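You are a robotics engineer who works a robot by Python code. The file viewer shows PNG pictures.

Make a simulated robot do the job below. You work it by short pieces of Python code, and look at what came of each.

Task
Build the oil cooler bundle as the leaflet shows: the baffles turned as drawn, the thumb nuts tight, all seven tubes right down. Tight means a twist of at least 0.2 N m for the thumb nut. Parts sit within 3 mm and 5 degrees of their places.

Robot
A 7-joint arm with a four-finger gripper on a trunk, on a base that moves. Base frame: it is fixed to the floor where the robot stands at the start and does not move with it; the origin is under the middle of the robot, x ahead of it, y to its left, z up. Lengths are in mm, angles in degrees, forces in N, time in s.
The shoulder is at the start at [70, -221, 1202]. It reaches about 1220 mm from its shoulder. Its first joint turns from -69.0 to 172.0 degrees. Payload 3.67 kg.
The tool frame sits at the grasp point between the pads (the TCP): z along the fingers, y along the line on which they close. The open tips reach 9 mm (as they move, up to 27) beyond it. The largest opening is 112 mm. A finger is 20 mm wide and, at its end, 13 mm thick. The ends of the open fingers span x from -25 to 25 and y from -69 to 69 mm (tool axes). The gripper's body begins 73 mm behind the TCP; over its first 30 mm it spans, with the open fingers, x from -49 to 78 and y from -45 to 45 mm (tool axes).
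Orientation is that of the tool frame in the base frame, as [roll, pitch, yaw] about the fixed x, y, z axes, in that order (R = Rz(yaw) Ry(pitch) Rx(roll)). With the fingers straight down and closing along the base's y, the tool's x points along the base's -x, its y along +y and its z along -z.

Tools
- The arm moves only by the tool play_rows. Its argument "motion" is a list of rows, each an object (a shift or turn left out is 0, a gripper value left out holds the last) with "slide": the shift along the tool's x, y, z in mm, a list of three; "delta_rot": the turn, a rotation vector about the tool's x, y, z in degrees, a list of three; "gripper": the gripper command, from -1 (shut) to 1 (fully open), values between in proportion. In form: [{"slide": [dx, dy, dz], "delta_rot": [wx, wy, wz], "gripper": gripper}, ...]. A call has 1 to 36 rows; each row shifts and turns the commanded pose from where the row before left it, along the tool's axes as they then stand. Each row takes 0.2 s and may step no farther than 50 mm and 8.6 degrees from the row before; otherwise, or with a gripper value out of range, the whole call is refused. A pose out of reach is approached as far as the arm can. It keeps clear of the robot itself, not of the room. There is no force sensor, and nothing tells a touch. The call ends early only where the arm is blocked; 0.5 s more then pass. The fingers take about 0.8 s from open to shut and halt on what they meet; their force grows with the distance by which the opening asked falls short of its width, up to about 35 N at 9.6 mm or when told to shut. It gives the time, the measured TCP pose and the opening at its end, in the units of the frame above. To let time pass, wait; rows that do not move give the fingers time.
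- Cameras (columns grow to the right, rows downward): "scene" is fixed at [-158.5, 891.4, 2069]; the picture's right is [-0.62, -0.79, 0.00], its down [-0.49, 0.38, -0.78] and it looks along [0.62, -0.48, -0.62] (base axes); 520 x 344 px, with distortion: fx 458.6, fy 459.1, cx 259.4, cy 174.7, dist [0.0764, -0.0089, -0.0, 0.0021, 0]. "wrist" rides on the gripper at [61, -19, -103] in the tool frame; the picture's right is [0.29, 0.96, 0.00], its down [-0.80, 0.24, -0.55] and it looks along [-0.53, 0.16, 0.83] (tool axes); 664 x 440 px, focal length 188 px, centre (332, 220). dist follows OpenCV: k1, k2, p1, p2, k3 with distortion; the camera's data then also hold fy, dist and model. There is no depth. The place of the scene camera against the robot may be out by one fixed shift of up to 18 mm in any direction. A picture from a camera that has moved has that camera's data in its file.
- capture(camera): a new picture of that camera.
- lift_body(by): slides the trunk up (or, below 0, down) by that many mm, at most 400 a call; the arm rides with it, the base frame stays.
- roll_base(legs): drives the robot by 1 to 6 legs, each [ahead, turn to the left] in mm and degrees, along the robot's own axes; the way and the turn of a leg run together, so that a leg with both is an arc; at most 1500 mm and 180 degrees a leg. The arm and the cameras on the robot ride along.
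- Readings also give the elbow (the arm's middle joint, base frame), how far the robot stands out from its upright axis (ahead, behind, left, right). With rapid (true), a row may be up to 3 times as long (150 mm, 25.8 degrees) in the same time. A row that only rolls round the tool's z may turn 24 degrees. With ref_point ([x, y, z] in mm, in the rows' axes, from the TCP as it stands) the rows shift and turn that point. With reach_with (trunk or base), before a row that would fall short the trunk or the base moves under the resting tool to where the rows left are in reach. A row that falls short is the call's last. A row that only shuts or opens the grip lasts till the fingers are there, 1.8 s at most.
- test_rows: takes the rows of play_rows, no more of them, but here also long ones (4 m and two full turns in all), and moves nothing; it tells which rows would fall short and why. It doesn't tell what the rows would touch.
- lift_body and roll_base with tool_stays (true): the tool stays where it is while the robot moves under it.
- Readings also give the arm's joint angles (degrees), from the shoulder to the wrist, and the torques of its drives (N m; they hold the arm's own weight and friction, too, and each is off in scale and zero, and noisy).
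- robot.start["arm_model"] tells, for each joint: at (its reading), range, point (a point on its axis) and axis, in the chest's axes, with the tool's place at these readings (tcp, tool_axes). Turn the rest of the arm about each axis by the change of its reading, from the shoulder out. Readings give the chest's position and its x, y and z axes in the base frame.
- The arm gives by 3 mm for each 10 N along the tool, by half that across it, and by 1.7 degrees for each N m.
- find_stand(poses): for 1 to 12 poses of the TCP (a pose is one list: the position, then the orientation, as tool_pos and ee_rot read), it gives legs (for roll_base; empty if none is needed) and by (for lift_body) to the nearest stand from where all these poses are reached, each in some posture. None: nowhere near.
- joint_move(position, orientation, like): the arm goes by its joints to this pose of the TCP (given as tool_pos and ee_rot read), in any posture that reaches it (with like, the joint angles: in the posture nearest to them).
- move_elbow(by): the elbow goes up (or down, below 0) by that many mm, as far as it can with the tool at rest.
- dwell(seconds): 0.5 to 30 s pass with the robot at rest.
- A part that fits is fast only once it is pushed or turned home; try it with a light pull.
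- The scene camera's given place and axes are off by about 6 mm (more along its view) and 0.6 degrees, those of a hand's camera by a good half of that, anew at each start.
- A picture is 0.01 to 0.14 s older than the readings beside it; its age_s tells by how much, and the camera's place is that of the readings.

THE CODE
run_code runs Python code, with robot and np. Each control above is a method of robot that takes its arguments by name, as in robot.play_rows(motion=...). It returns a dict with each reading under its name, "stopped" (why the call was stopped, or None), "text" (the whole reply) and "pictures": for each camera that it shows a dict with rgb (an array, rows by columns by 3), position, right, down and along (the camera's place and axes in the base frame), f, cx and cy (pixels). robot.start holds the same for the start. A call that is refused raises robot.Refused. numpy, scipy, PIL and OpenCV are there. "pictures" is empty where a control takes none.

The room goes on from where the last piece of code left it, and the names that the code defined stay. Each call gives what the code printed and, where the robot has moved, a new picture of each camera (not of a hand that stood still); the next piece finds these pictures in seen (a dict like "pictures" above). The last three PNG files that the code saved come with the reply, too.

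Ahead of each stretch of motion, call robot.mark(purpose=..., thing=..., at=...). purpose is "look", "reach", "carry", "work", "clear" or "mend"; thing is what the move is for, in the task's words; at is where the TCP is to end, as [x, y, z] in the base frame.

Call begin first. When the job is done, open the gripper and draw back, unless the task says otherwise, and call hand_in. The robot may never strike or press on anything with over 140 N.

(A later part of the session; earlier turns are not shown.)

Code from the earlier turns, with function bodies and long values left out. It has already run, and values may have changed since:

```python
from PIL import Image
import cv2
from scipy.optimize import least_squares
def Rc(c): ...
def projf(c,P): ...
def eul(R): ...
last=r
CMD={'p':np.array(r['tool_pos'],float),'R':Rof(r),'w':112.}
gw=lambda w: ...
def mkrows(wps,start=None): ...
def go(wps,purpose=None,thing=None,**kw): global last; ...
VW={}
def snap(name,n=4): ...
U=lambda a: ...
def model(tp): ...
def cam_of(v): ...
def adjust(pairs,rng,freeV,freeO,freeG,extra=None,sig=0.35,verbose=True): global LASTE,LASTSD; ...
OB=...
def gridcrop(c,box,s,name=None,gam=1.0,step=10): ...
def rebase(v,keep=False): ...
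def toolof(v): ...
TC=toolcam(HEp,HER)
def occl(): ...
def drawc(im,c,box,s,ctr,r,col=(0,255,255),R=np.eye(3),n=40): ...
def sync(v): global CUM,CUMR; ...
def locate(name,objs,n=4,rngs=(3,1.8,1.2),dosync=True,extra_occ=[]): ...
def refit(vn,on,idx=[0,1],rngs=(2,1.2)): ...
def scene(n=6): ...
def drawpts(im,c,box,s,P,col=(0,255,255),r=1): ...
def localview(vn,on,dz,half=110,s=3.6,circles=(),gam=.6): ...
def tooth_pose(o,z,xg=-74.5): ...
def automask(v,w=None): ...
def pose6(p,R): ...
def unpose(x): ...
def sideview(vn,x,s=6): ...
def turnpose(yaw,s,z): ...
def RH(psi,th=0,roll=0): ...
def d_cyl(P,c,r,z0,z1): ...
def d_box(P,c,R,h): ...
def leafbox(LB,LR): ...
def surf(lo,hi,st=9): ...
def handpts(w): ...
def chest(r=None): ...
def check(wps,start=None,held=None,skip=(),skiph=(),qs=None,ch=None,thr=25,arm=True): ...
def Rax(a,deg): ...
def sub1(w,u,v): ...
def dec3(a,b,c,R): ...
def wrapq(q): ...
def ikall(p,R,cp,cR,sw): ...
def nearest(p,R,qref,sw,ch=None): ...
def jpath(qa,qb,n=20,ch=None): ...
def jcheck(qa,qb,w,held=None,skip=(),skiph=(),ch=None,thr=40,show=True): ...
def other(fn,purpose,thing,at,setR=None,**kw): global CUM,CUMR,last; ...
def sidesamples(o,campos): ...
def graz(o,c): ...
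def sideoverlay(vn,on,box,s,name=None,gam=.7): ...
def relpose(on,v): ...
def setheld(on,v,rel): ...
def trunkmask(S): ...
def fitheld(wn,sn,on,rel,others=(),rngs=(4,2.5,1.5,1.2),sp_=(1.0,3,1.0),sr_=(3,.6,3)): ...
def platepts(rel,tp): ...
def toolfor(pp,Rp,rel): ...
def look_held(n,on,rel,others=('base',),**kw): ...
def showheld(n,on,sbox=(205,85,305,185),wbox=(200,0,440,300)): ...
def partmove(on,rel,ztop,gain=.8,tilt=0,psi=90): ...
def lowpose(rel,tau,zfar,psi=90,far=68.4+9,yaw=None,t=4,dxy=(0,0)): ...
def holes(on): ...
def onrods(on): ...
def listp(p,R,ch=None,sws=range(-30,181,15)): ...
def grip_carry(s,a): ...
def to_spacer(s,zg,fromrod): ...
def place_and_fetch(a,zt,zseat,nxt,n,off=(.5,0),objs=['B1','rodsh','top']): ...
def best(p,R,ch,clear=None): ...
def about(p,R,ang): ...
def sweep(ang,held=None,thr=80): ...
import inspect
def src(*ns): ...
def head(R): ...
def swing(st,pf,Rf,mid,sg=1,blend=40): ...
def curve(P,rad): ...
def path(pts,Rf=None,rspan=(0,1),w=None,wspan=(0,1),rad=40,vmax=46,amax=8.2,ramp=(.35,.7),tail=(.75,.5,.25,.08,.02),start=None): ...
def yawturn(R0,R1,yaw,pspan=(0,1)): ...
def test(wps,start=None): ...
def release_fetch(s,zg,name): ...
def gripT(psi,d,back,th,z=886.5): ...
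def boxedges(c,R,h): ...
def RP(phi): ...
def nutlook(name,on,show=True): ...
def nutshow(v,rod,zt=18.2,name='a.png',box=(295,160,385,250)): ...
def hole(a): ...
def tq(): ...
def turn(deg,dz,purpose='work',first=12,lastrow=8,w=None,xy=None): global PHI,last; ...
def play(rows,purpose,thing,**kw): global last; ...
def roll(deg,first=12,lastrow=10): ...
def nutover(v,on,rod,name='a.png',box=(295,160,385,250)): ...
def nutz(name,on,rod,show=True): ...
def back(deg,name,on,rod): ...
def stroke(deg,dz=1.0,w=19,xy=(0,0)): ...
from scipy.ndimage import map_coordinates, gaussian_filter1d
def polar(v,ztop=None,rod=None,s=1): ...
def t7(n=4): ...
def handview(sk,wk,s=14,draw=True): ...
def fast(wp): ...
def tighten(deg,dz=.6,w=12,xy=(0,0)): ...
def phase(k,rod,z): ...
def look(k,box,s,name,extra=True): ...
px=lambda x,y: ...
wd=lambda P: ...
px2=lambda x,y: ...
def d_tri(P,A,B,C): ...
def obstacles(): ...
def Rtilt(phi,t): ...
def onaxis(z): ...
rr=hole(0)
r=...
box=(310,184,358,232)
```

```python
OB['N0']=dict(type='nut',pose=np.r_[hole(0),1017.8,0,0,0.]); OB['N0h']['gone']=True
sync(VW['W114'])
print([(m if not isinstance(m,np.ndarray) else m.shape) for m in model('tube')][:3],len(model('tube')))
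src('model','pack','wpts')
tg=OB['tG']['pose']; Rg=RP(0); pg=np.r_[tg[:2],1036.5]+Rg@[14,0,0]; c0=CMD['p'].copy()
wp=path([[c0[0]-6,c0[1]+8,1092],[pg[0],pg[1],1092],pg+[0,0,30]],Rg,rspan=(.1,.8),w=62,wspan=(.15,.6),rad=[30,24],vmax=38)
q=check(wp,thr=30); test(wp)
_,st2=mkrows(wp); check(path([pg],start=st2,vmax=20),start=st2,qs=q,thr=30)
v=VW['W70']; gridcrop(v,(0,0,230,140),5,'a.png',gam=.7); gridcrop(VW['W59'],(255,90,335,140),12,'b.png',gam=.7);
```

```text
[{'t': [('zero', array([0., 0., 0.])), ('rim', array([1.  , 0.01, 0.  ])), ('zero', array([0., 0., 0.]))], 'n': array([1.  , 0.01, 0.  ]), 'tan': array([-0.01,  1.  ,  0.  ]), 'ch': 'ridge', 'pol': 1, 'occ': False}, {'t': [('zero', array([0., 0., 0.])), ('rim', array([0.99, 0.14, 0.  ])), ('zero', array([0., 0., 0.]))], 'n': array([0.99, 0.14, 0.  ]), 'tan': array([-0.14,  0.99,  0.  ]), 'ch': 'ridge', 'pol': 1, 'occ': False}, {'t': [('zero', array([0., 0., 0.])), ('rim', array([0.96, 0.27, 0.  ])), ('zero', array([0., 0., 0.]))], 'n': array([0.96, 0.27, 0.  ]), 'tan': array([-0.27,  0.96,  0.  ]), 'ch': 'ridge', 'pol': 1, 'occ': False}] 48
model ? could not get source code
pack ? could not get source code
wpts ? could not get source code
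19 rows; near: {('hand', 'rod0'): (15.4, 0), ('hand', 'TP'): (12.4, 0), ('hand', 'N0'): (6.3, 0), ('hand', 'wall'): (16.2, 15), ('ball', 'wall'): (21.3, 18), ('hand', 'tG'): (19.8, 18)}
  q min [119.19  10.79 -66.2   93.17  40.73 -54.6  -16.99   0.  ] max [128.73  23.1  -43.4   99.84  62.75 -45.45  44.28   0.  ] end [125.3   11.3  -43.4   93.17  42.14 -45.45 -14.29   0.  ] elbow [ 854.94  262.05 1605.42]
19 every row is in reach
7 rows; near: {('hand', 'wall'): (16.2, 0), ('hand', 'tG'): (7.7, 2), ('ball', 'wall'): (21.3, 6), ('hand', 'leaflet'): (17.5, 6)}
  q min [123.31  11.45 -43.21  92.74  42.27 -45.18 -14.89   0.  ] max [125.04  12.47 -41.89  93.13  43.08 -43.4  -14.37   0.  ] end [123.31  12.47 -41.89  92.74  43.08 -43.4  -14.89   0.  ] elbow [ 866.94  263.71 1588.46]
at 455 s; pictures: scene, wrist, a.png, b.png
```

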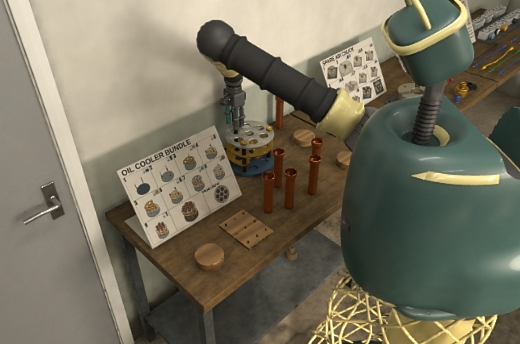

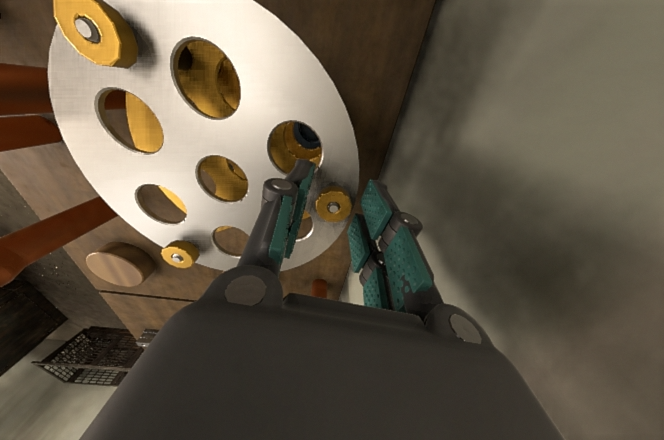

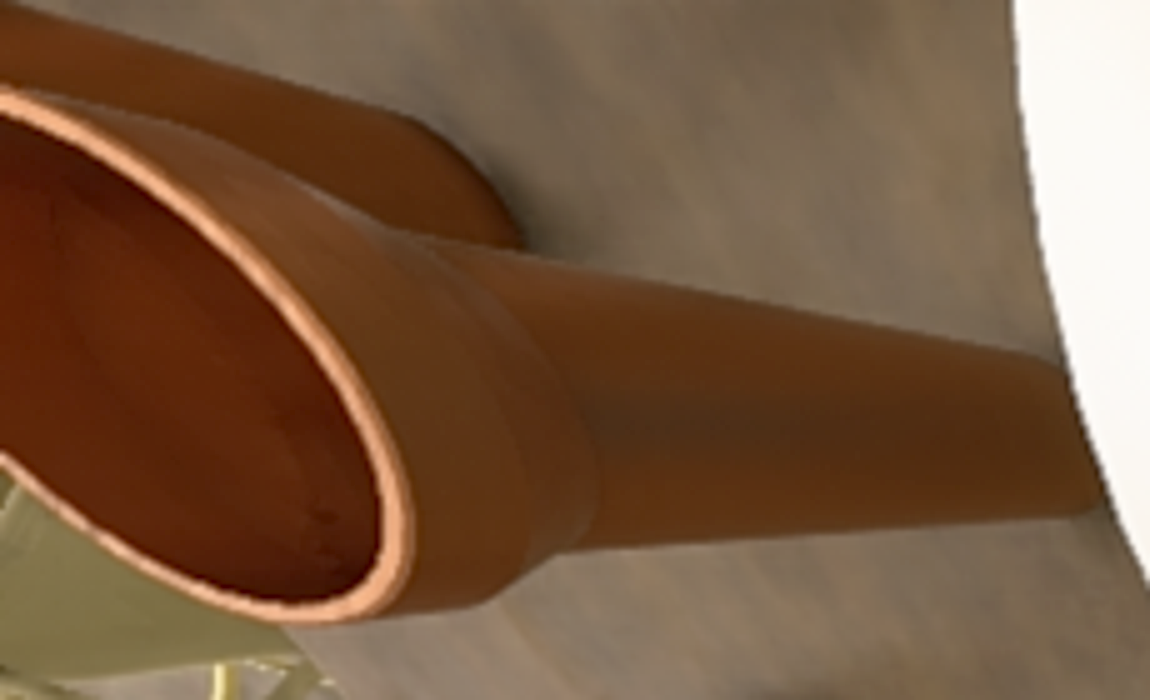

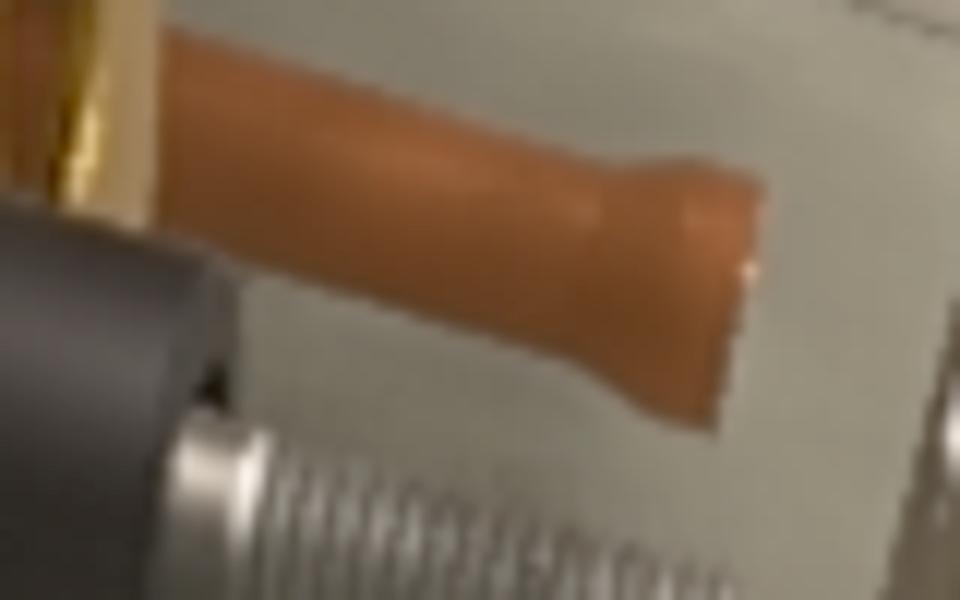

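```python
def tubelook(name,on,objs=None,box=(275,150,395,270)):
    if objs:
        try: v=locate(name,objs,n=8)
        except ValueError: objs=None
    if not objs: v=snap(name,8); rebase(v); automask(v); v['occl']=occl(); sync(v)
    refit(name,on,rngs=(4,2.5,1.5))
    p,R=toolof(v); P=OB[on]['pose'][:3]; a=R.T@(P-p); print('  tube in tool',a,'tool',p)
    im=gridcrop(v,box,8,gam=.7); c=cam_of(v); drawc(im,c,box,8,P,23.3); drawc(im,c,box,8,[P[0],P[1],850.3],18,(0,255,0)); Image.fromarray(im).save('a.png')
    return a
go(wp,'reach','tube')
a=tubelook('W115','tG')
```

```text
t 459.3 pos [1216.2, 240.5, 1064.0] rot [-179.8, 0.0, -173.8] w 61.4 | err [ 0.1   1.83 -2.5 ] [-0.2  -0.02 -0.5 ] | stopped None
   q [124.8, 10.6, -44.0, 93.0, 42.7, -46.1, -14.0] tq [41.18, -8.65, -12.39, -14.48, -0.02, 0.11, -0.24] elbow [851.4, 267.0, 1602.1] chest [306.8, -0.5, 1331.7]
refit tG [1231.81  243.59 1024.2     0.      0.      0.  ] [1.81 3.29 0.   0.   0.   0.  ] {('W115', 'tG'): (44, 0.25)}
  tube in tool [-16.37   1.79  40.18] tool [1215.72  240.25 1064.39]
at 459 s; pictures: scene, wrist, a.png
```

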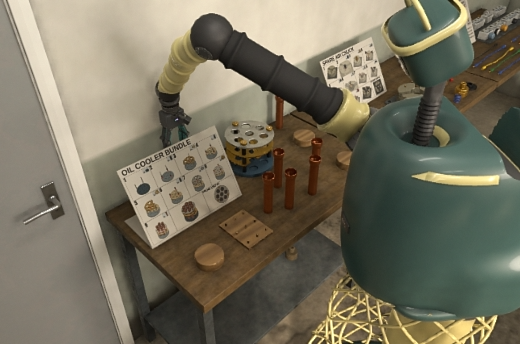

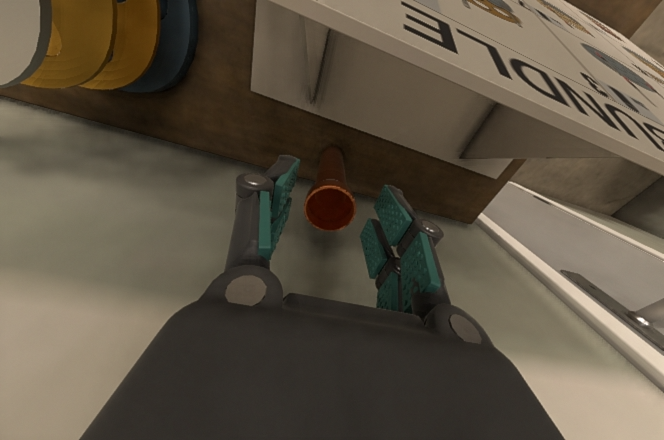

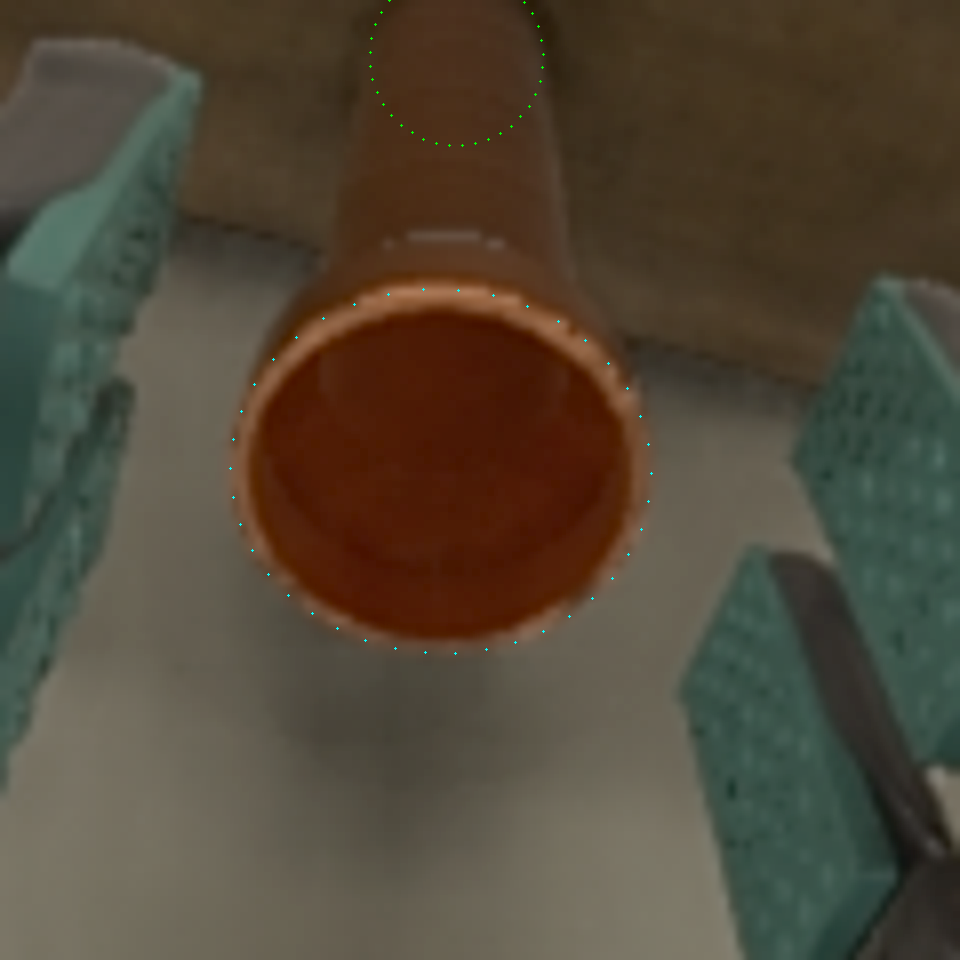

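```python
tg=OB['tG']['pose']; pg=np.r_[tg[:2],1036.5]+Rg@[14.5,0,0]
def down(pg,R): 
    wp=path([pg+[0,0,16],pg],R,rad=7,vmax=11,ramp=(.5,),tail=(.7,.35,.12,.02)); check(wp,thr=16,arm=False); go(wp,'reach','tube')
down(pg,Rg)
a=tubelook('W116','tG',box=(265,130,405,270))
```

```text
6 rows; near: {('hand', 'wall'): (14.5, 2), ('hand', 'tG'): (7.6, 1)}
t 460.6 pos [1217.6, 242.0, 1037.4] rot [179.9, 0.1, -173.1] w 61.4 | err [0.19 0.1  0.9 ] [ 0.11 -0.09  0.2 ] | stopped None
   q [123.0, 11.9, -42.5, 92.4, 44.0, -44.0, -15.3] tq [41.53, -9.53, -11.94, -13.15, 0.08, -0.03, -0.1] elbow [861.1, 269.3, 1585.7] chest [306.8, -0.5, 1332.2]
refit tG [1232.63  243.11 1024.2     0.      0.      0.  ] [ 0.81 -0.48  0.    0.    0.    0.  ] {('W116', 'tG'): (37, 0.27)}
  tube in tool [-15.01   0.02  13.39] tool [1217.7   241.28 1037.55]
at 461 s; pictures: scene, wrist, a.png
```

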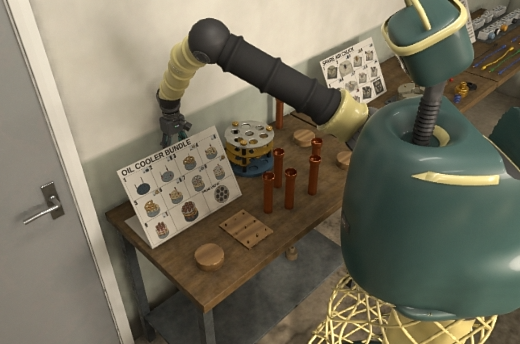

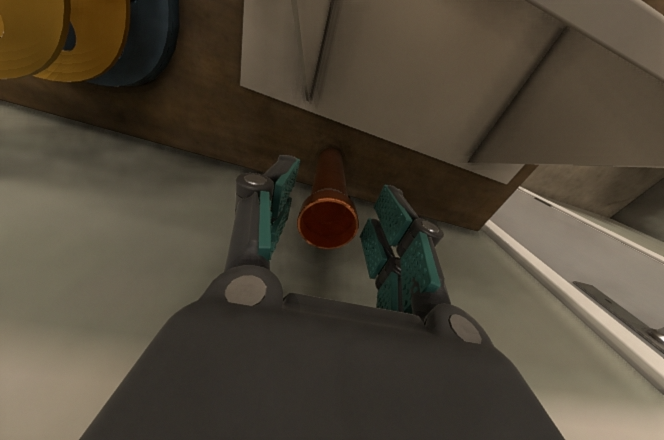

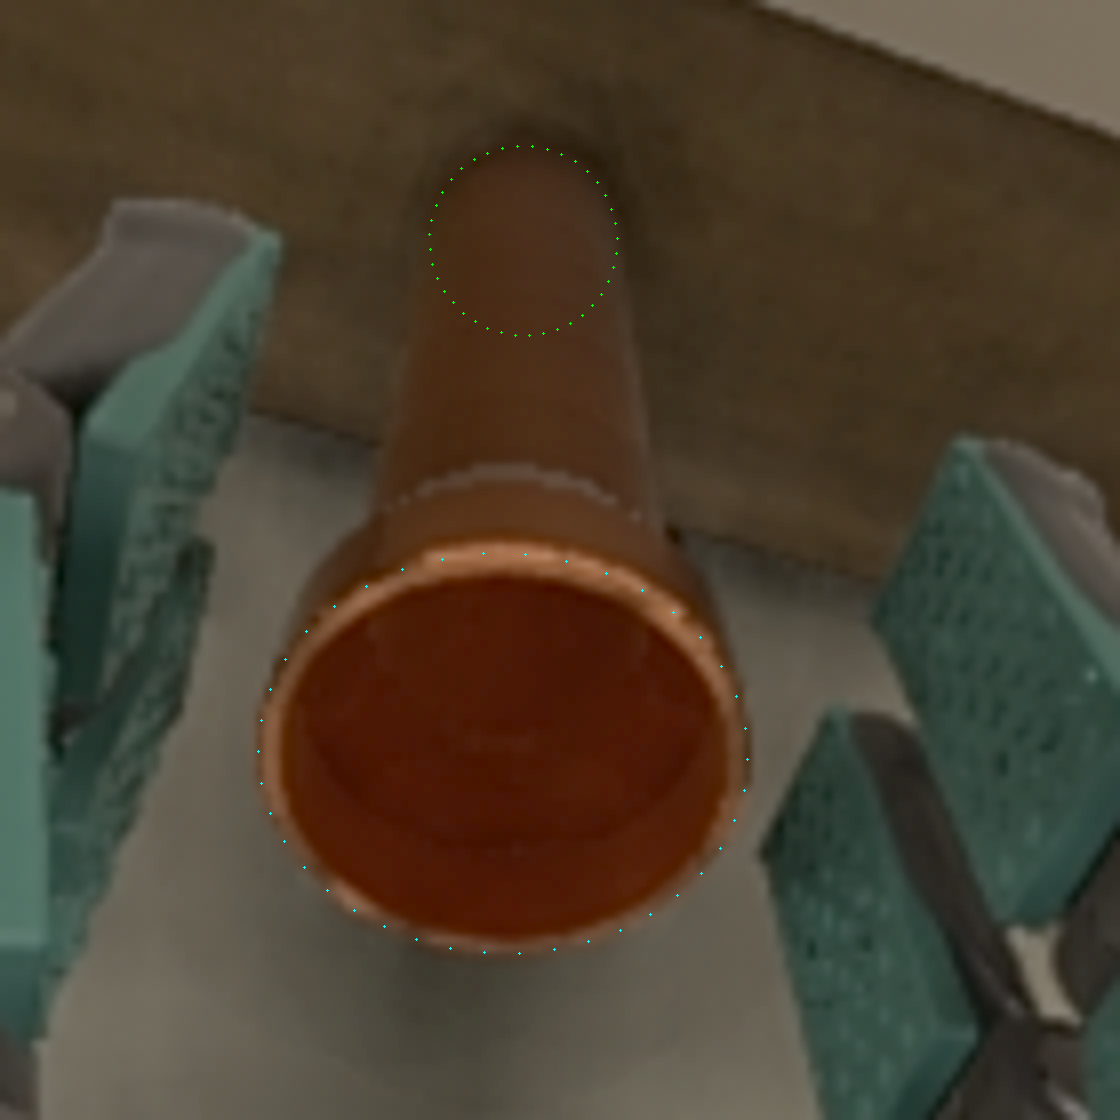

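```python
LT=173.9
def thole(k): P=OB['TP']['pose']; return P[:2].copy() if k is None else P[:2]+62*U(P[5]+30+60*k)[:2]
def tubepts(a): return np.array([[a[0]+r*np.cos(t),a[1]+r*np.sin(t),a[2]+z] for t in np.arange(0,6.28,.4) for r,z in[(23.6,0),(23.6,14)]+[(18,z) for z in np.linspace(32,LT,9)]])
def tubefit(v,A,B=None,it=(4,2,1.2)):
    """bottom centre of the held tube in the tool's axes, from the outline of its lower end"""
    f=v['flt'].astype(float); ch=(f[...,0]-f[...,1])/(f.sum(2)+1e-3*f.max()+.06*f.max())
    B=np.array([A[0],A[1],A[2]+LT]) if B is None else B.copy(); cam=np.array(TC['position'])
    def pts(B,r=18):
        d=cam[:2]-B[:2]; a0=np.arctan2(d[1],d[0]); h=np.arccos(18/np.linalg.norm(d)); P=[]
        for a in a0+np.linspace(-h,h,17): P.append(B+r*np.array([np.cos(a),np.sin(a),0]))
        for s_ in(-1,1):
            for t in np.linspace(.55,.97,10): P.append(A+(B-A)*t+r*np.array([np.cos(a0+s_*h),np.sin(a0+s_*h),0]))
        return projf(TC,np.array(P))
    for rg in it:
        uv=pts(B); n=pts(B,18.5)-uv; n/=np.linalg.norm(n,axis=1)[:,None]; ss=np.arange(-rg,rg+.01,.1)
        X=uv[:,None]+ss[None,:,None]*n[:,None]; g=lambda o:map_coordinates(ch,[X[...,1]+o*n[:,1:2],X[...,0]+o*n[:,:1]],order=3)
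        d=g(-.7)-g(.7); k=d.argmax(1); w=np.clip(d.max(1)/.03,0,1)*(k>0)*(k<len(ss)-1); T=uv+ss[k][:,None]*n
        s=least_squares(lambda x:np.r_[w*((pts(np.r_[x[:2],B[2]],x[2])-T)*n).sum(1),(x[2]-18)*2],[B[0],B[1],18],loss='soft_l1',f_scale=.3); B[:2]=s.x[:2]
    print('  bottom in tool',B.round(2),'r',round(s.x[2],2),'pts',int((w>.5).sum()),'rms',round(float(np.sqrt(np.mean(s.fun**2))),2)); return B
def heldlook(name,A,k,show=True,dosync=True):
    v=snap(name,8); rebase(v); automask(v); v['occl']=occl()
    # hide the held tube from the plate's fit
    m=np.zeros(v['rgb'].shape[:2],np.uint8); cv2.fillConvexPoly(m,cv2.convexHull(projf(TC,tubepts(A)).astype(np.int32)),1); v['tubemask']=cv2.dilate(m,np.ones((7,7),np.uint8))>0
    v['mask']=hidden(v['mask'],v['tubemask'])
    for rg in(3,1.8,1.2): out=adjust([(name,'TP')],rg,{name:(.7,.15)},{},[],verbose=False)
    p,R=toolof(v); print(name,out,'tool',p,eul(R),'-cmd',p-CMD['p'])
    if dosync: sync(v)
    OB['th']=dict(type='tube',pose=np.r_[p+R@A,0,0,0.]); mk=v['mask']; automask(v); refit(name,'th',rngs=(3,1.5)); A=R.T@(OB['th']['pose'][:3]-p); v['mask']=mk
    B=tubefit(v,A); Bw=p+R@B; Aw=p+R@A; h=thole(k); print('  top in tool',A,'| to hole: bottom',h-Bw[:2],'z',round(Bw[2],1),'top',h-Aw[:2])
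    if show:
        box=(285,120,385,260); im=gridcrop(v,box,9,gam=.7); drawc(im,TC,box,9,A,23.3); drawc(im,TC,box,9,B,18,(0,255,0)); drawc(im,cam_of(v),box,9,[*h,1003.5],19,(255,0,0)); Image.fromarray(im).save('a.png')
    return A,B
print(VW['W116']['mask'].dtype,VW['W116']['mask'].shape,VW['W116']['mask'][400,330],VW['W116']['mask'][50,330]); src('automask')
def grip_tube(on):
    go([dict(w=52),dict(w=46),dict(w=32,n=2),dict(n=1)],'reach','tube'); assert 42<last['width']<49; OB[on]['gone']=True
grip_tube('tG'); A=a.copy(); A[1]=0
h=thole(0); c0=CMD['p'].copy(); ph=np.r_[h,1013+LT+A[2]]-Rg@[A[0],A[1],0]
wp=path([c0+[-1,-6,45],[ph[0]+14,ph[1]+150,1236],[ph[0],ph[1],1236],ph],Rg,rad=[25,70,28],vmax=36,ramp=(.15,.35,.6,.85),tail=(.7,.45,.22,.08,.02))
check(wp,held=tubepts(A),thr=30); test(wp)
```

```text
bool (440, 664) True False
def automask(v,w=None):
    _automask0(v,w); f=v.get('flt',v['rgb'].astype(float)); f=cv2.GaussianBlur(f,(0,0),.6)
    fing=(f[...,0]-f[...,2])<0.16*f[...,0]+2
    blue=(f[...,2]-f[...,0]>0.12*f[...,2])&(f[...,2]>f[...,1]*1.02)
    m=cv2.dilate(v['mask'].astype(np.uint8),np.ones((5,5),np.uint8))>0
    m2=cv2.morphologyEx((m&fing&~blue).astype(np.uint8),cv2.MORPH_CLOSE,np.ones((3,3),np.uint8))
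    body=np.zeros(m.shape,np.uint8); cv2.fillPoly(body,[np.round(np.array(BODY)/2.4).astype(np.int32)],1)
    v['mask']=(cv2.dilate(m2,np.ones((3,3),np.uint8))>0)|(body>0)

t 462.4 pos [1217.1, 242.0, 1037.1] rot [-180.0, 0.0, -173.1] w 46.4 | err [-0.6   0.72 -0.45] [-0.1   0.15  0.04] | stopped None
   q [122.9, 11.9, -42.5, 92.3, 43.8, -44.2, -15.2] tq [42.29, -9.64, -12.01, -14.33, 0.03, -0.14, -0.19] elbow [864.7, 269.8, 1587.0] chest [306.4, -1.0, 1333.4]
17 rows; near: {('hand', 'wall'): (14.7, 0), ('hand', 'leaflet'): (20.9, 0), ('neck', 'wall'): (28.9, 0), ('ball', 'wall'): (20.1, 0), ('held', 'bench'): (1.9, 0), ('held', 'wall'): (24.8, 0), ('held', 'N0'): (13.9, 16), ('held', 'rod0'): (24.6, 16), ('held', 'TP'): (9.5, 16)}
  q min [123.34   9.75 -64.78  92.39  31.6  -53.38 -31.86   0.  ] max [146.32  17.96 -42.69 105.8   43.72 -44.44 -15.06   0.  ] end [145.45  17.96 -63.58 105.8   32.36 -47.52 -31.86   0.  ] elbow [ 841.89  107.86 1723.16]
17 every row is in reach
at 462 s; pictures: scene, wrist
```

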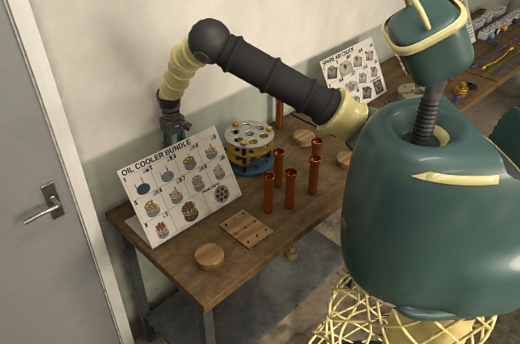

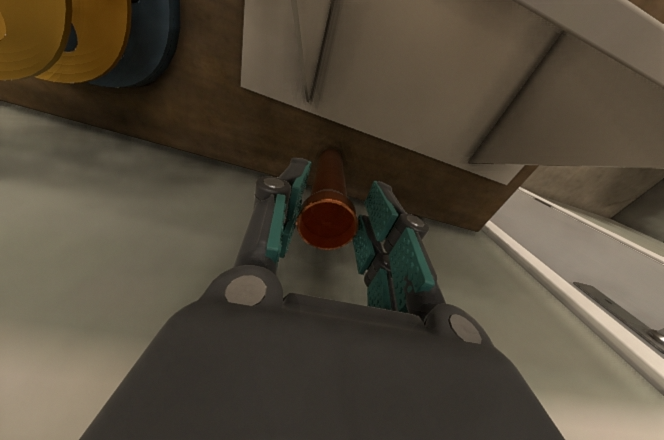

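```python
hidden=lambda a,b:a|b
go(wp,'carry','tube')
A,B=heldlook('W117',A,0)
```

```text
t 466.1 pos [1192.2, -34.2, 1198.5] rot [179.9, -0.1, -173.3] w 46.4 | err [ 2.75 -0.4  -1.79] [ 0.09  0.11 -0.  ] | stopped None
   q [145.6, 18.2, -63.6, 105.6, 32.0, -47.5, -31.8] tq [27.33, -18.42, -9.6, -18.05, -0.05, 0.07, -0.12] elbow [842.8, 104.9, 1721.8] chest [306.8, -0.9, 1332.9]
W117 {('W117', 'TP'): (192, 0.13)} tool [1191.64  -34.02 1199.34] [ 179.95   -0.23 -173.18] -cmd [ 2.19 -0.22 -0.95]
refit th [1207.31  -32.29 1185.89    0.      0.      0.  ] [ 0.82 -0.05  0.    0.    0.    0.  ] {('W117', 'th'): (31, 0.39)}
  bottom in tool [-11.46  -0.01 187.29] r 17.76 pts 25 rms 0.28
  top in tool [-15.82  -0.15  13.39] | to hole: bottom [2.09 0.54] z 1012.0 top [-2.95  0.24]
at 466 s; pictures: scene, wrist, a.png
```

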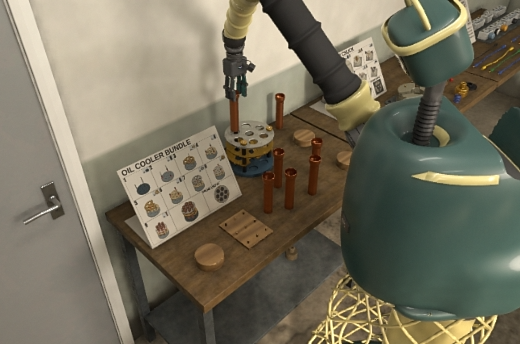

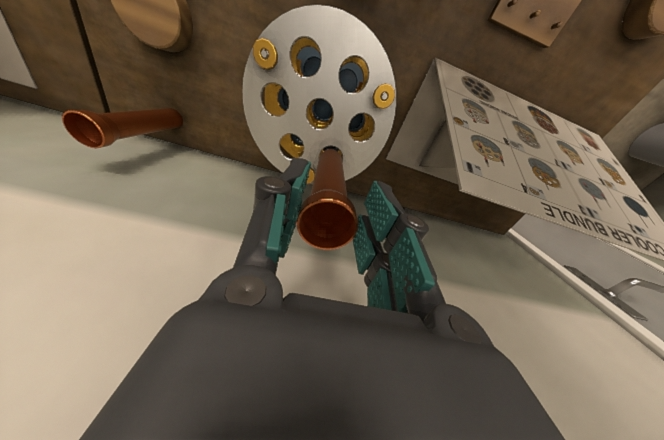

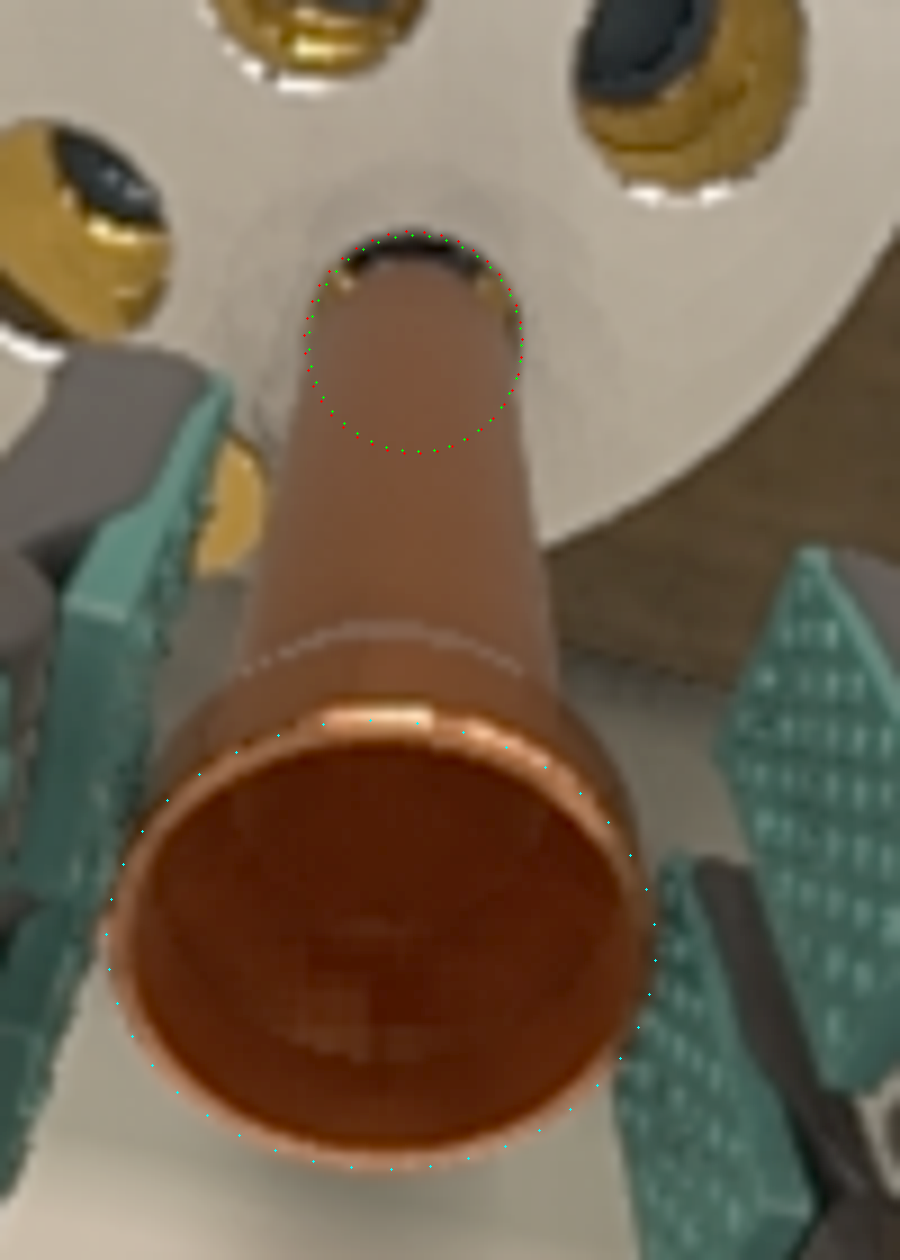

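```python
s_=inspect.getsource(tubefit).replace("ch=(f[...,0]-f[...,1])/(f.sum(2)+1e-3*f.max()+.06*f.max())","ch=np.maximum((f[...,0]-f[...,1]-.75*np.abs(f[...,1]-f[...,2]))/(f.sum(2)+.25*f.max()),-.005)").replace("/.03,0,1)","/.015,0,1)")
exec(s_); TF_SRC=s_
v=VW['W117']; B=tubefit(v,A); p,R=toolof(v); print(thole(0)-(p+R@B)[:2],thole(0)-(p+R@A)[:2])
box=(305,135,355,185); im=gridcrop(v,box,16,gam=.7); drawc(im,TC,box,16,B,18,(0,255,0)); drawc(im,cam_of(v),box,16,[*thole(0),1003.5],19,(255,0,0)); Image.fromarray(im).save('a.png')
```

```text
bottom in tool [-12.66  -0.67 187.29] r 16.88 pts 29 rms 0.47
[0.83 1.06] [-2.95  0.24]
at 466 s; pictures: a.png
```

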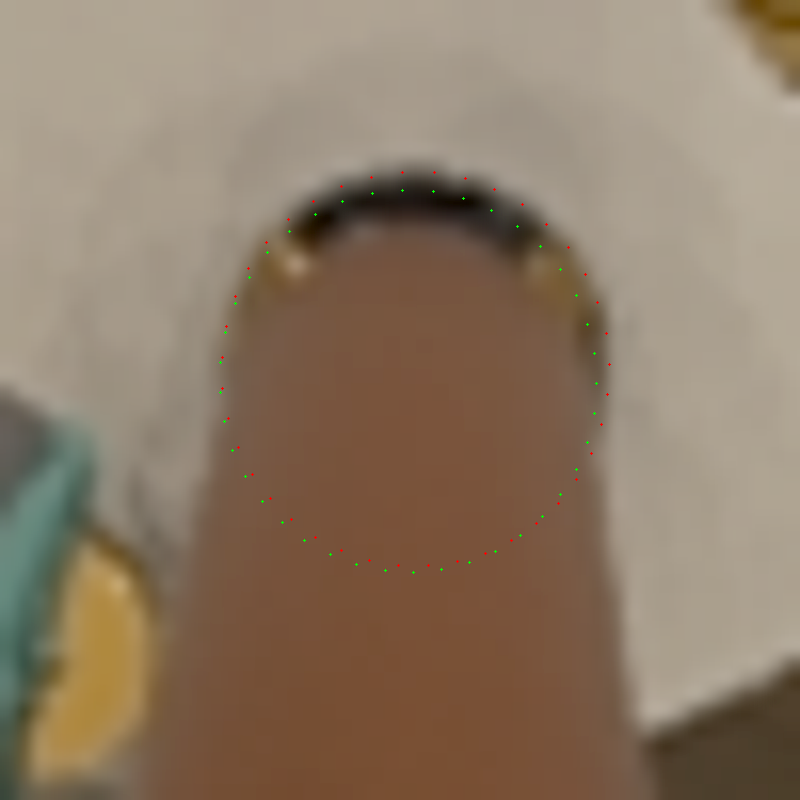

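```python
def tubefit(v,A,B=None,it=(1.8,1.2,.9)):
    f=v['flt'].astype(float); ch=np.log(f@[.3,.59,.11]+.03*f.max())
    B=np.array([A[0],A[1],A[2]+LT]) if B is None else B.copy(); cam=np.array(TC['position'])
    def pts(B,r=18):
        d=cam[:2]-B[:2]; a0=np.arctan2(d[1],d[0]); h=np.arccos(18/np.linalg.norm(d)); P=[]
        for a in a0+np.linspace(-.62,.62,13): P.append(B+r*np.array([np.cos(a),np.sin(a),0]))
        for s_ in(-1,1):
            for t in np.linspace(.5,.88,10): P.append(A+(B-A)*t+r*np.array([np.cos(a0+s_*h),np.sin(a0+s_*h),0]))
        return projf(TC,np.array(P))
    for rg in it:
        uv=pts(B); n=pts(B,18.5)-uv; n/=np.linalg.norm(n,axis=1)[:,None]; ss=np.arange(-rg,rg+.01,.1)
        X=uv[:,None]+ss[None,:,None]*n[:,None]; g=lambda o:map_coordinates(ch,[X[...,1]+o*n[:,1:2],X[...,0]+o*n[:,:1]],order=3)
        d=np.abs(g(-.5)-g(.5)); pk=(d[:,1:-1]>=d[:,2:])&(d[:,1:-1]>=d[:,:-2]); sc=np.where(pk,np.minimum(d[:,1:-1],.15)*np.exp(-.5*(ss[1:-1]/rg)**2),0)
        k=sc.argmax(1); w=np.clip(sc.max(1)/.08,0,1); T=uv+ss[1:-1][k][:,None]*n
        s=least_squares(lambda x:np.r_[w*((pts(np.r_[x[:2],B[2]],x[2])-T)*n).sum(1),(x[2]-18)*2],[B[0],B[1],18],loss='soft_l1',f_scale=.3); B[:2]=s.x[:2]
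    print('  bottom in tool',B.round(2),'r',round(s.x[2],2),'pts',int((w>.5).sum()),'rms',round(float(np.sqrt(np.mean(s.fun**2))),2)); return B
def endview(v,B,k,name='b.png'):
    uv=projf(TC,B[None])[0]; box=(int(uv[0]-25),int(uv[1]-25),int(uv[0]+25),int(uv[1]+25)); im=gridcrop(v,box,14,gam=.7)
    drawc(im,TC,box,14,B,18,(0,255,0)); drawc(im,cam_of(v),box,14,[*thole(k),1003.5],19,(255,0,0)); Image.fromarray(im).save(name)
B=tubefit(v,A); print(thole(0)-(p+R@B)[:2],thole(0)-(p+R@A)[:2]); endview(v,B,0)
```

```text
bottom in tool [-14.47  -0.22 187.29] r 17.78 pts 30 rms 0.33
[-0.91  0.39] [-2.95  0.24]
at 466 s; pictures: b.png
```

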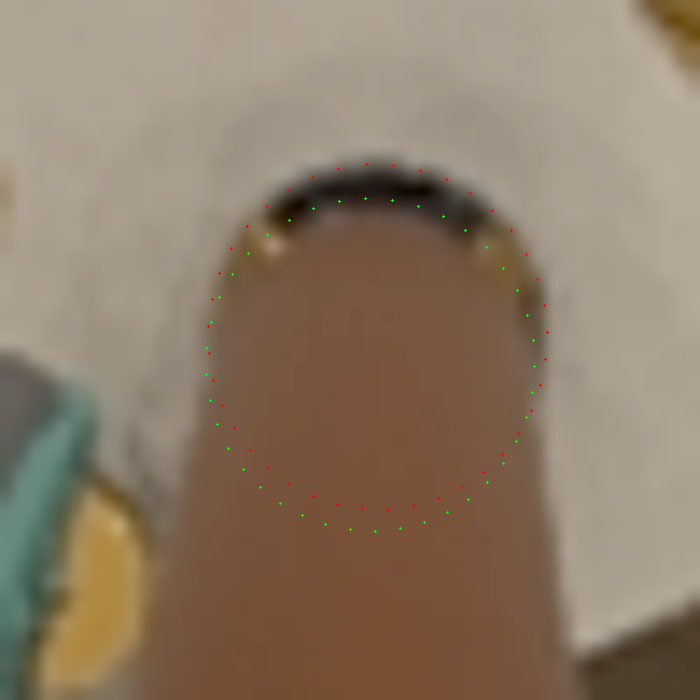

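```python
TF=inspect.getsource(tubefit).replace("ch=np.log(f@[.3,.59,.11]+.03*f.max())","ch=f@[.3,.59,.11]; ch=ch/np.median(ch[150:190,325:340])"); exec(TF)
B=tubefit(v,A)
def aimtube(A,B,k,R,gain=.8):
    """tool position that puts the lower end over the hole once the hand is upright"""
    c=CMD['p']; want=thole(k)-(R@(.7*B+.3*np.r_[A[:2],B[2]]))[:2]; return c[:2]+(want-c[:2])*gain
q_=aimtube(A,B,0,Rg); print(q_-CMD['p'][:2]); z0=A[2]+LT
go([dict(p=[*q_,1007.5+z0],R=Rg,n=2),dict(p=[*q_,994+z0],v=3.4)],'carry','tube')
A,B=heldlook('W118',A,0)
```

```text
bottom in tool [-15.28  -0.05 187.29] r 17.92 pts 33 rms 0.27
[-2.1  0.2]
t 467.7 pos [1189.3, -34.1, 1181.5] rot [179.9, -0.1, -173.3] w 46.4 | err [-0.24 -0.28  0.21] [ 0.09  0.11 -0.  ] | stopped None
   q [145.2, 19.3, -62.6, 106.2, 32.4, -45.6, -32.1] tq [27.63, -19.03, -9.32, -17.39, -0.01, -0.06, -0.36] elbow [849.3, 104.6, 1717.5] chest [306.8, -1.2, 1332.9]
W118 {('W118', 'TP'): (179, 0.16)} tool [1189.52  -34.29 1181.36] [ 179.91   -0.14 -173.21] -cmd [-0.02 -0.47  0.07]
refit th [1205.21  -32.54 1167.94    0.      0.      0.  ] [-0.    0.02  0.    0.    0.    0.  ] {('W118', 'th'): (31, 0.4)}
  bottom in tool [-15.95   0.32 187.29] r 17.94 pts 29 rms 0.2
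  top in tool [-15.82  -0.13  13.39] | to hole: bottom [-0.49 -0.19] z 994.0 top [-0.85  0.49]
at 468 s; pictures: scene, wrist, a.png
```

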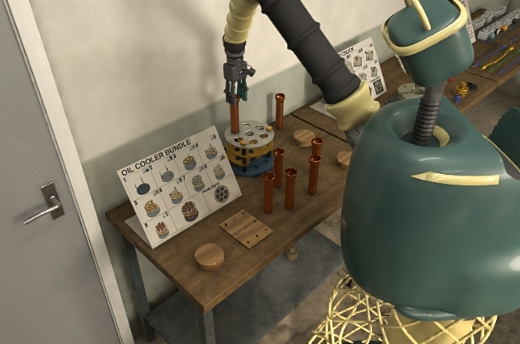

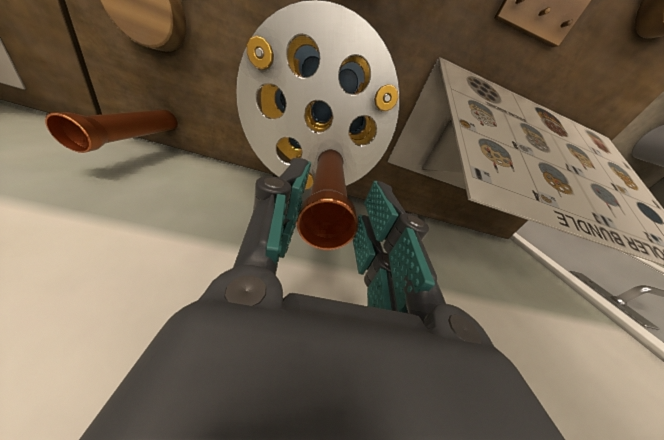

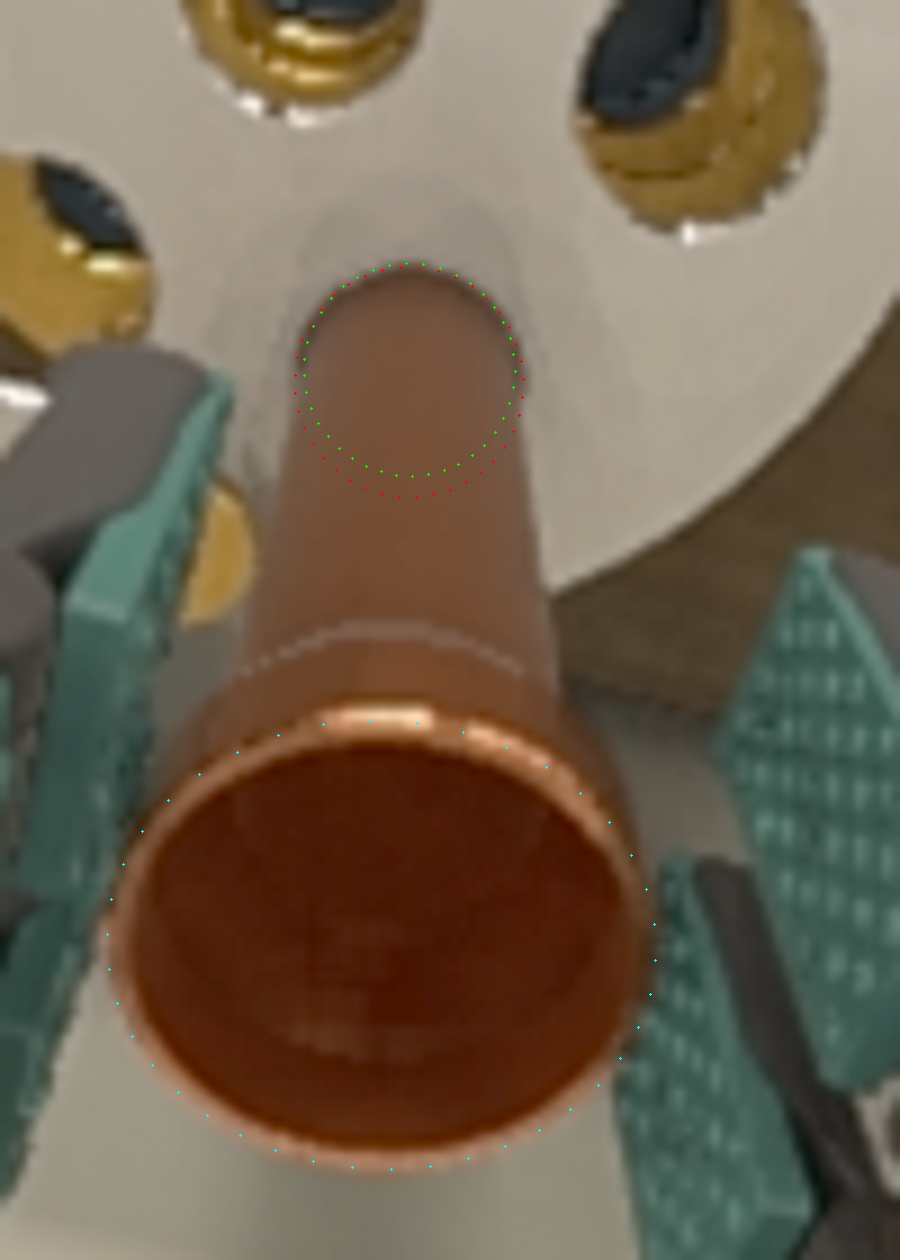

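```python
def toplook(name,A,k):
    v=snap(name,8); rebase(v); automask(v); v['occl']=occl(); mk=v['mask'].copy()
    m=np.zeros(mk.shape,np.uint8); p,R=toolof(v); TP_=tubepts(A); TP_=TP_[(TP_@R.T+p)[:,2]>985]
    cv2.fillConvexPoly(m,cv2.convexHull(projf(TC,TP_).astype(np.int32)),1); v['mask']=mk|(cv2.dilate(m,np.ones((7,7),np.uint8))>0)|seatedmask(v)
    for rg in(3,1.8,1.2): out=adjust([(name,'TP')],rg,{name:(.7,.15)},{},[],verbose=False)
    p,R=toolof(v); v['mask']=mk; print(name,out,'tool',p,eul(R),'-cmd',p-CMD['p'])
    OB['th']=dict(type='tube',pose=np.r_[p+R@A,0,0,0.]); refit(name,'th',rngs=(3,1.5)); A2=R.T@(OB['th']['pose'][:3]-p)
    print('  top in tool',A2,'top z',round(OB['th']['pose'][2],1),'to hole',thole(k)-OB['th']['pose'][:2]); return v
SEATED=[]
def seatedmask(v):
    m=np.zeros(v['rgb'].shape[:2],np.uint8); c=cam_of(v)
    for k in SEATED:
        P=np.array([[*(thole(k)+r*U(a)[:2]),z] for a in range(0,360,20) for r,z in((24,ZT),(24,ZT-14),(18.5,1003))]); C=(P-c['position'])@Rc(c)
        if C[:,2].min()>15: cv2.fillConvexPoly(m,cv2.convexHull(np.clip(projf(c,P),-2000,2000).astype(np.int32)),1)
    return cv2.dilate(m,np.ones((5,5),np.uint8))>0
ZT=1035
c0=CMD['p'].copy(); q_=c0[:2]+np.array([-.6,.2])
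wp=path([[*q_,862.5+z0]],Rg,vmax=13,ramp=(.4,.8),tail=(.7,.5,.35,.2,.1)); check(wp,thr=15,arm=False)
go(wp,'carry','tube')
v=toplook('W119',A,0)
box=(265,130,405,270); im=gridcrop(v,box,7,gam=.7); drawc(im,TC,box,7,A,23.3); Image.fromarray(im).save('a.png')
```

```text
15 rows; near: {('hand', 'N0'): (10.7, 14)}
t 470.9 pos [1189.4, -34.4, 1050.6] rot [-179.7, 0.2, -173.2] w 46.4 | err [ 0.48 -0.31  0.81] [-0.27 -0.23  0.1 ] | stopped None
   q [139.1, 28.2, -54.7, 106.6, 36.2, -33.4, -34.9] tq [28.02, -20.74, -8.14, -13.47, 0.07, -0.04, -0.17] elbow [924.4, 86.4, 1655.9] chest [306.8, -1.0, 1333.2]
W119 {('W119', 'TP'): (126, 0.28)} tool [1190.08  -33.55 1050.49] [-179.75    0.19 -173.18] -cmd [1.16 0.54 0.7 ]
refit th [1206.08  -31.93 1037.16    0.      0.      0.  ] [ 0.23 -0.07  0.    0.    0.    0.  ] {('W119', 'th'): (39, 0.23)}
  top in tool [-16.03  -0.23  13.39] top z 1037.2 to hole [-1.72 -0.12]
at 471 s; pictures: scene, wrist, a.png
```

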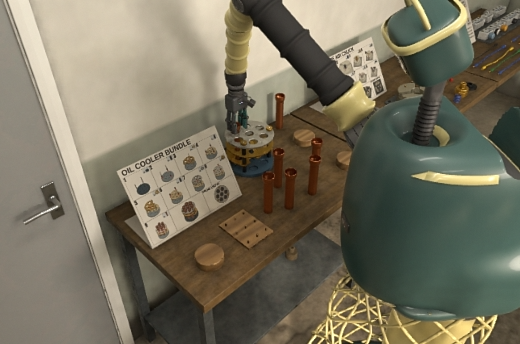

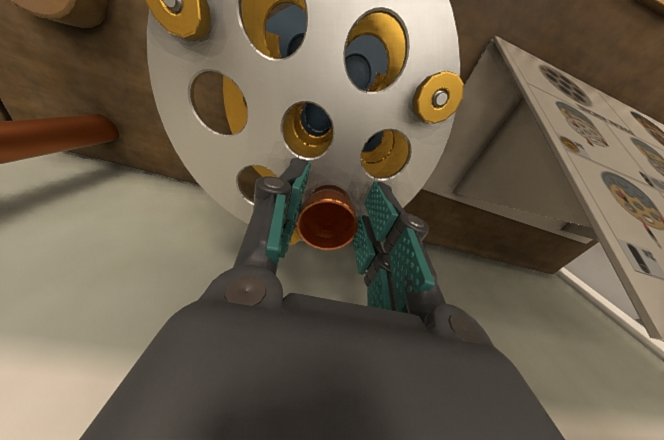

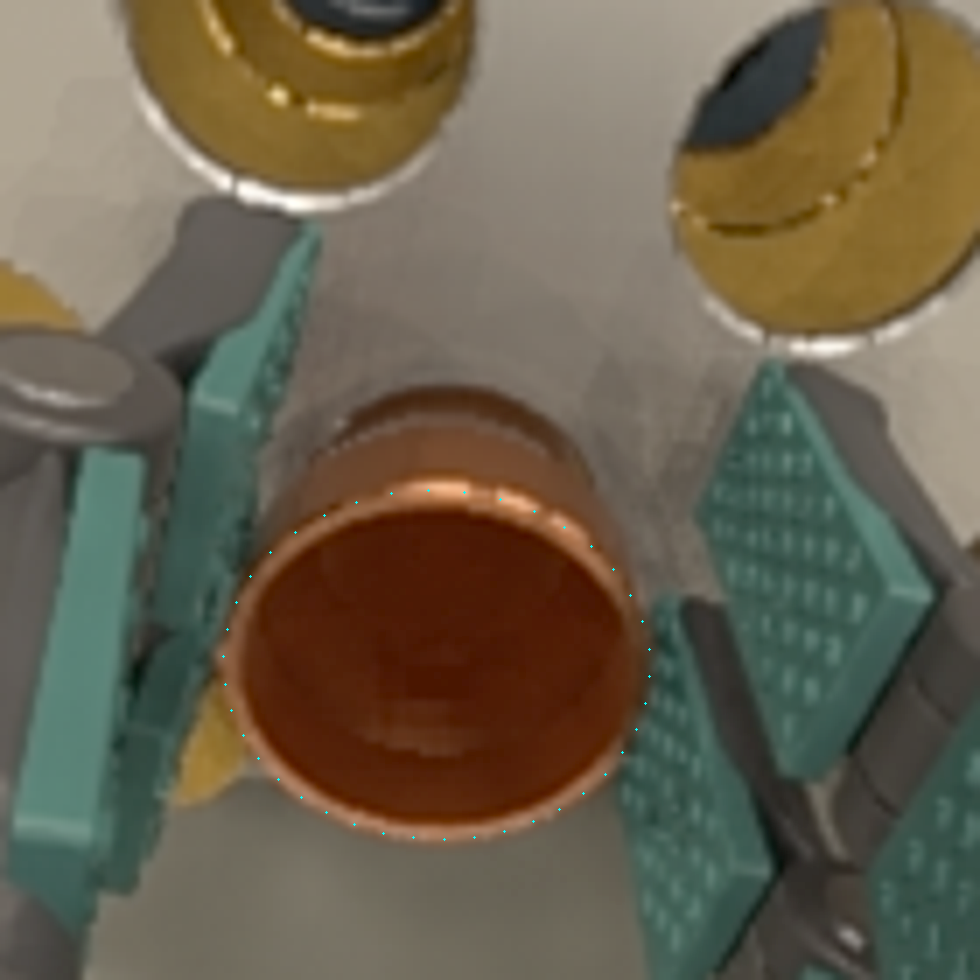

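```python
for k in range(3):
    c0=CMD['p'].copy(); go([dict(p=c0+[-.8*(k==0),0,-3],n=2),dict(n=1)],'work','tube')
    v=toplook('W120',A,0); lag=toolof(v)[0][2]-CMD['p'][2]
    if lag>2.5: break
im=gridcrop(v,box,7,gam=.7); drawc(im,TC,box,7,A,23.3); Image.fromarray(im).save('a.png')
```

```text
t 471.7 pos [1189.5, -34.3, 1049.9] rot [-179.8, 0.5, -173.1] w 46.4 | err [ 1.38 -0.21  3.11] [-0.14 -0.52  0.2 ] | stopped None
   q [139.2, 28.4, -54.6, 106.7, 36.2, -32.9, -35.1] tq [25.3, -17.71, -6.86, -10.56, -0.06, -0.1, -0.37] elbow [924.9, 86.3, 1654.2] chest [306.1, -1.0, 1333.3]
W120 {('W120', 'TP'): (124, 0.34)} tool [1189.24  -34.06 1048.76] [-179.81    0.36 -173.13] -cmd [1.12 0.03 1.97]
refit th [1205.33  -32.43 1035.47    0.      0.      0.  ] [ 0.28 -0.09  0.    0.    0.    0.  ] {('W120', 'th'): (38, 0.25)}
  top in tool [-16.09  -0.26  13.39] top z 1035.5 to hole [-0.97  0.37]
t 472.4 pos [1189.3, -34.2, 1049.8] rot [-179.7, 0.6, -173.1] w 46.4 | err [ 1.18 -0.11  6.01] [-0.23 -0.63  0.2 ] | stopped None
   q [139.3, 28.4, -54.6, 106.8, 36.3, -32.6, -35.1] tq [25.08, -16.07, -6.46, -7.94, -0.03, -0.15, -0.33] elbow [920.5, 84.8, 1657.0] chest [306.4, -0.5, 1333.8]
W120 {('W120', 'TP'): (125, 0.3)} tool [1188.94  -34.04 1048.65] [-179.78    0.4  -173.17] -cmd [0.82 0.05 4.86]
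refit th [1205.04  -32.38 1035.37    0.      0.      0.  ] [ 0.28 -0.05  0.    0.    0.    0.  ] {('W120', 'th'): (38, 0.22)}
  top in tool [-16.08  -0.22  13.39] top z 1035.4 to hole [-0.68  0.33]
at 472 s; pictures: scene, wrist, a.png
```

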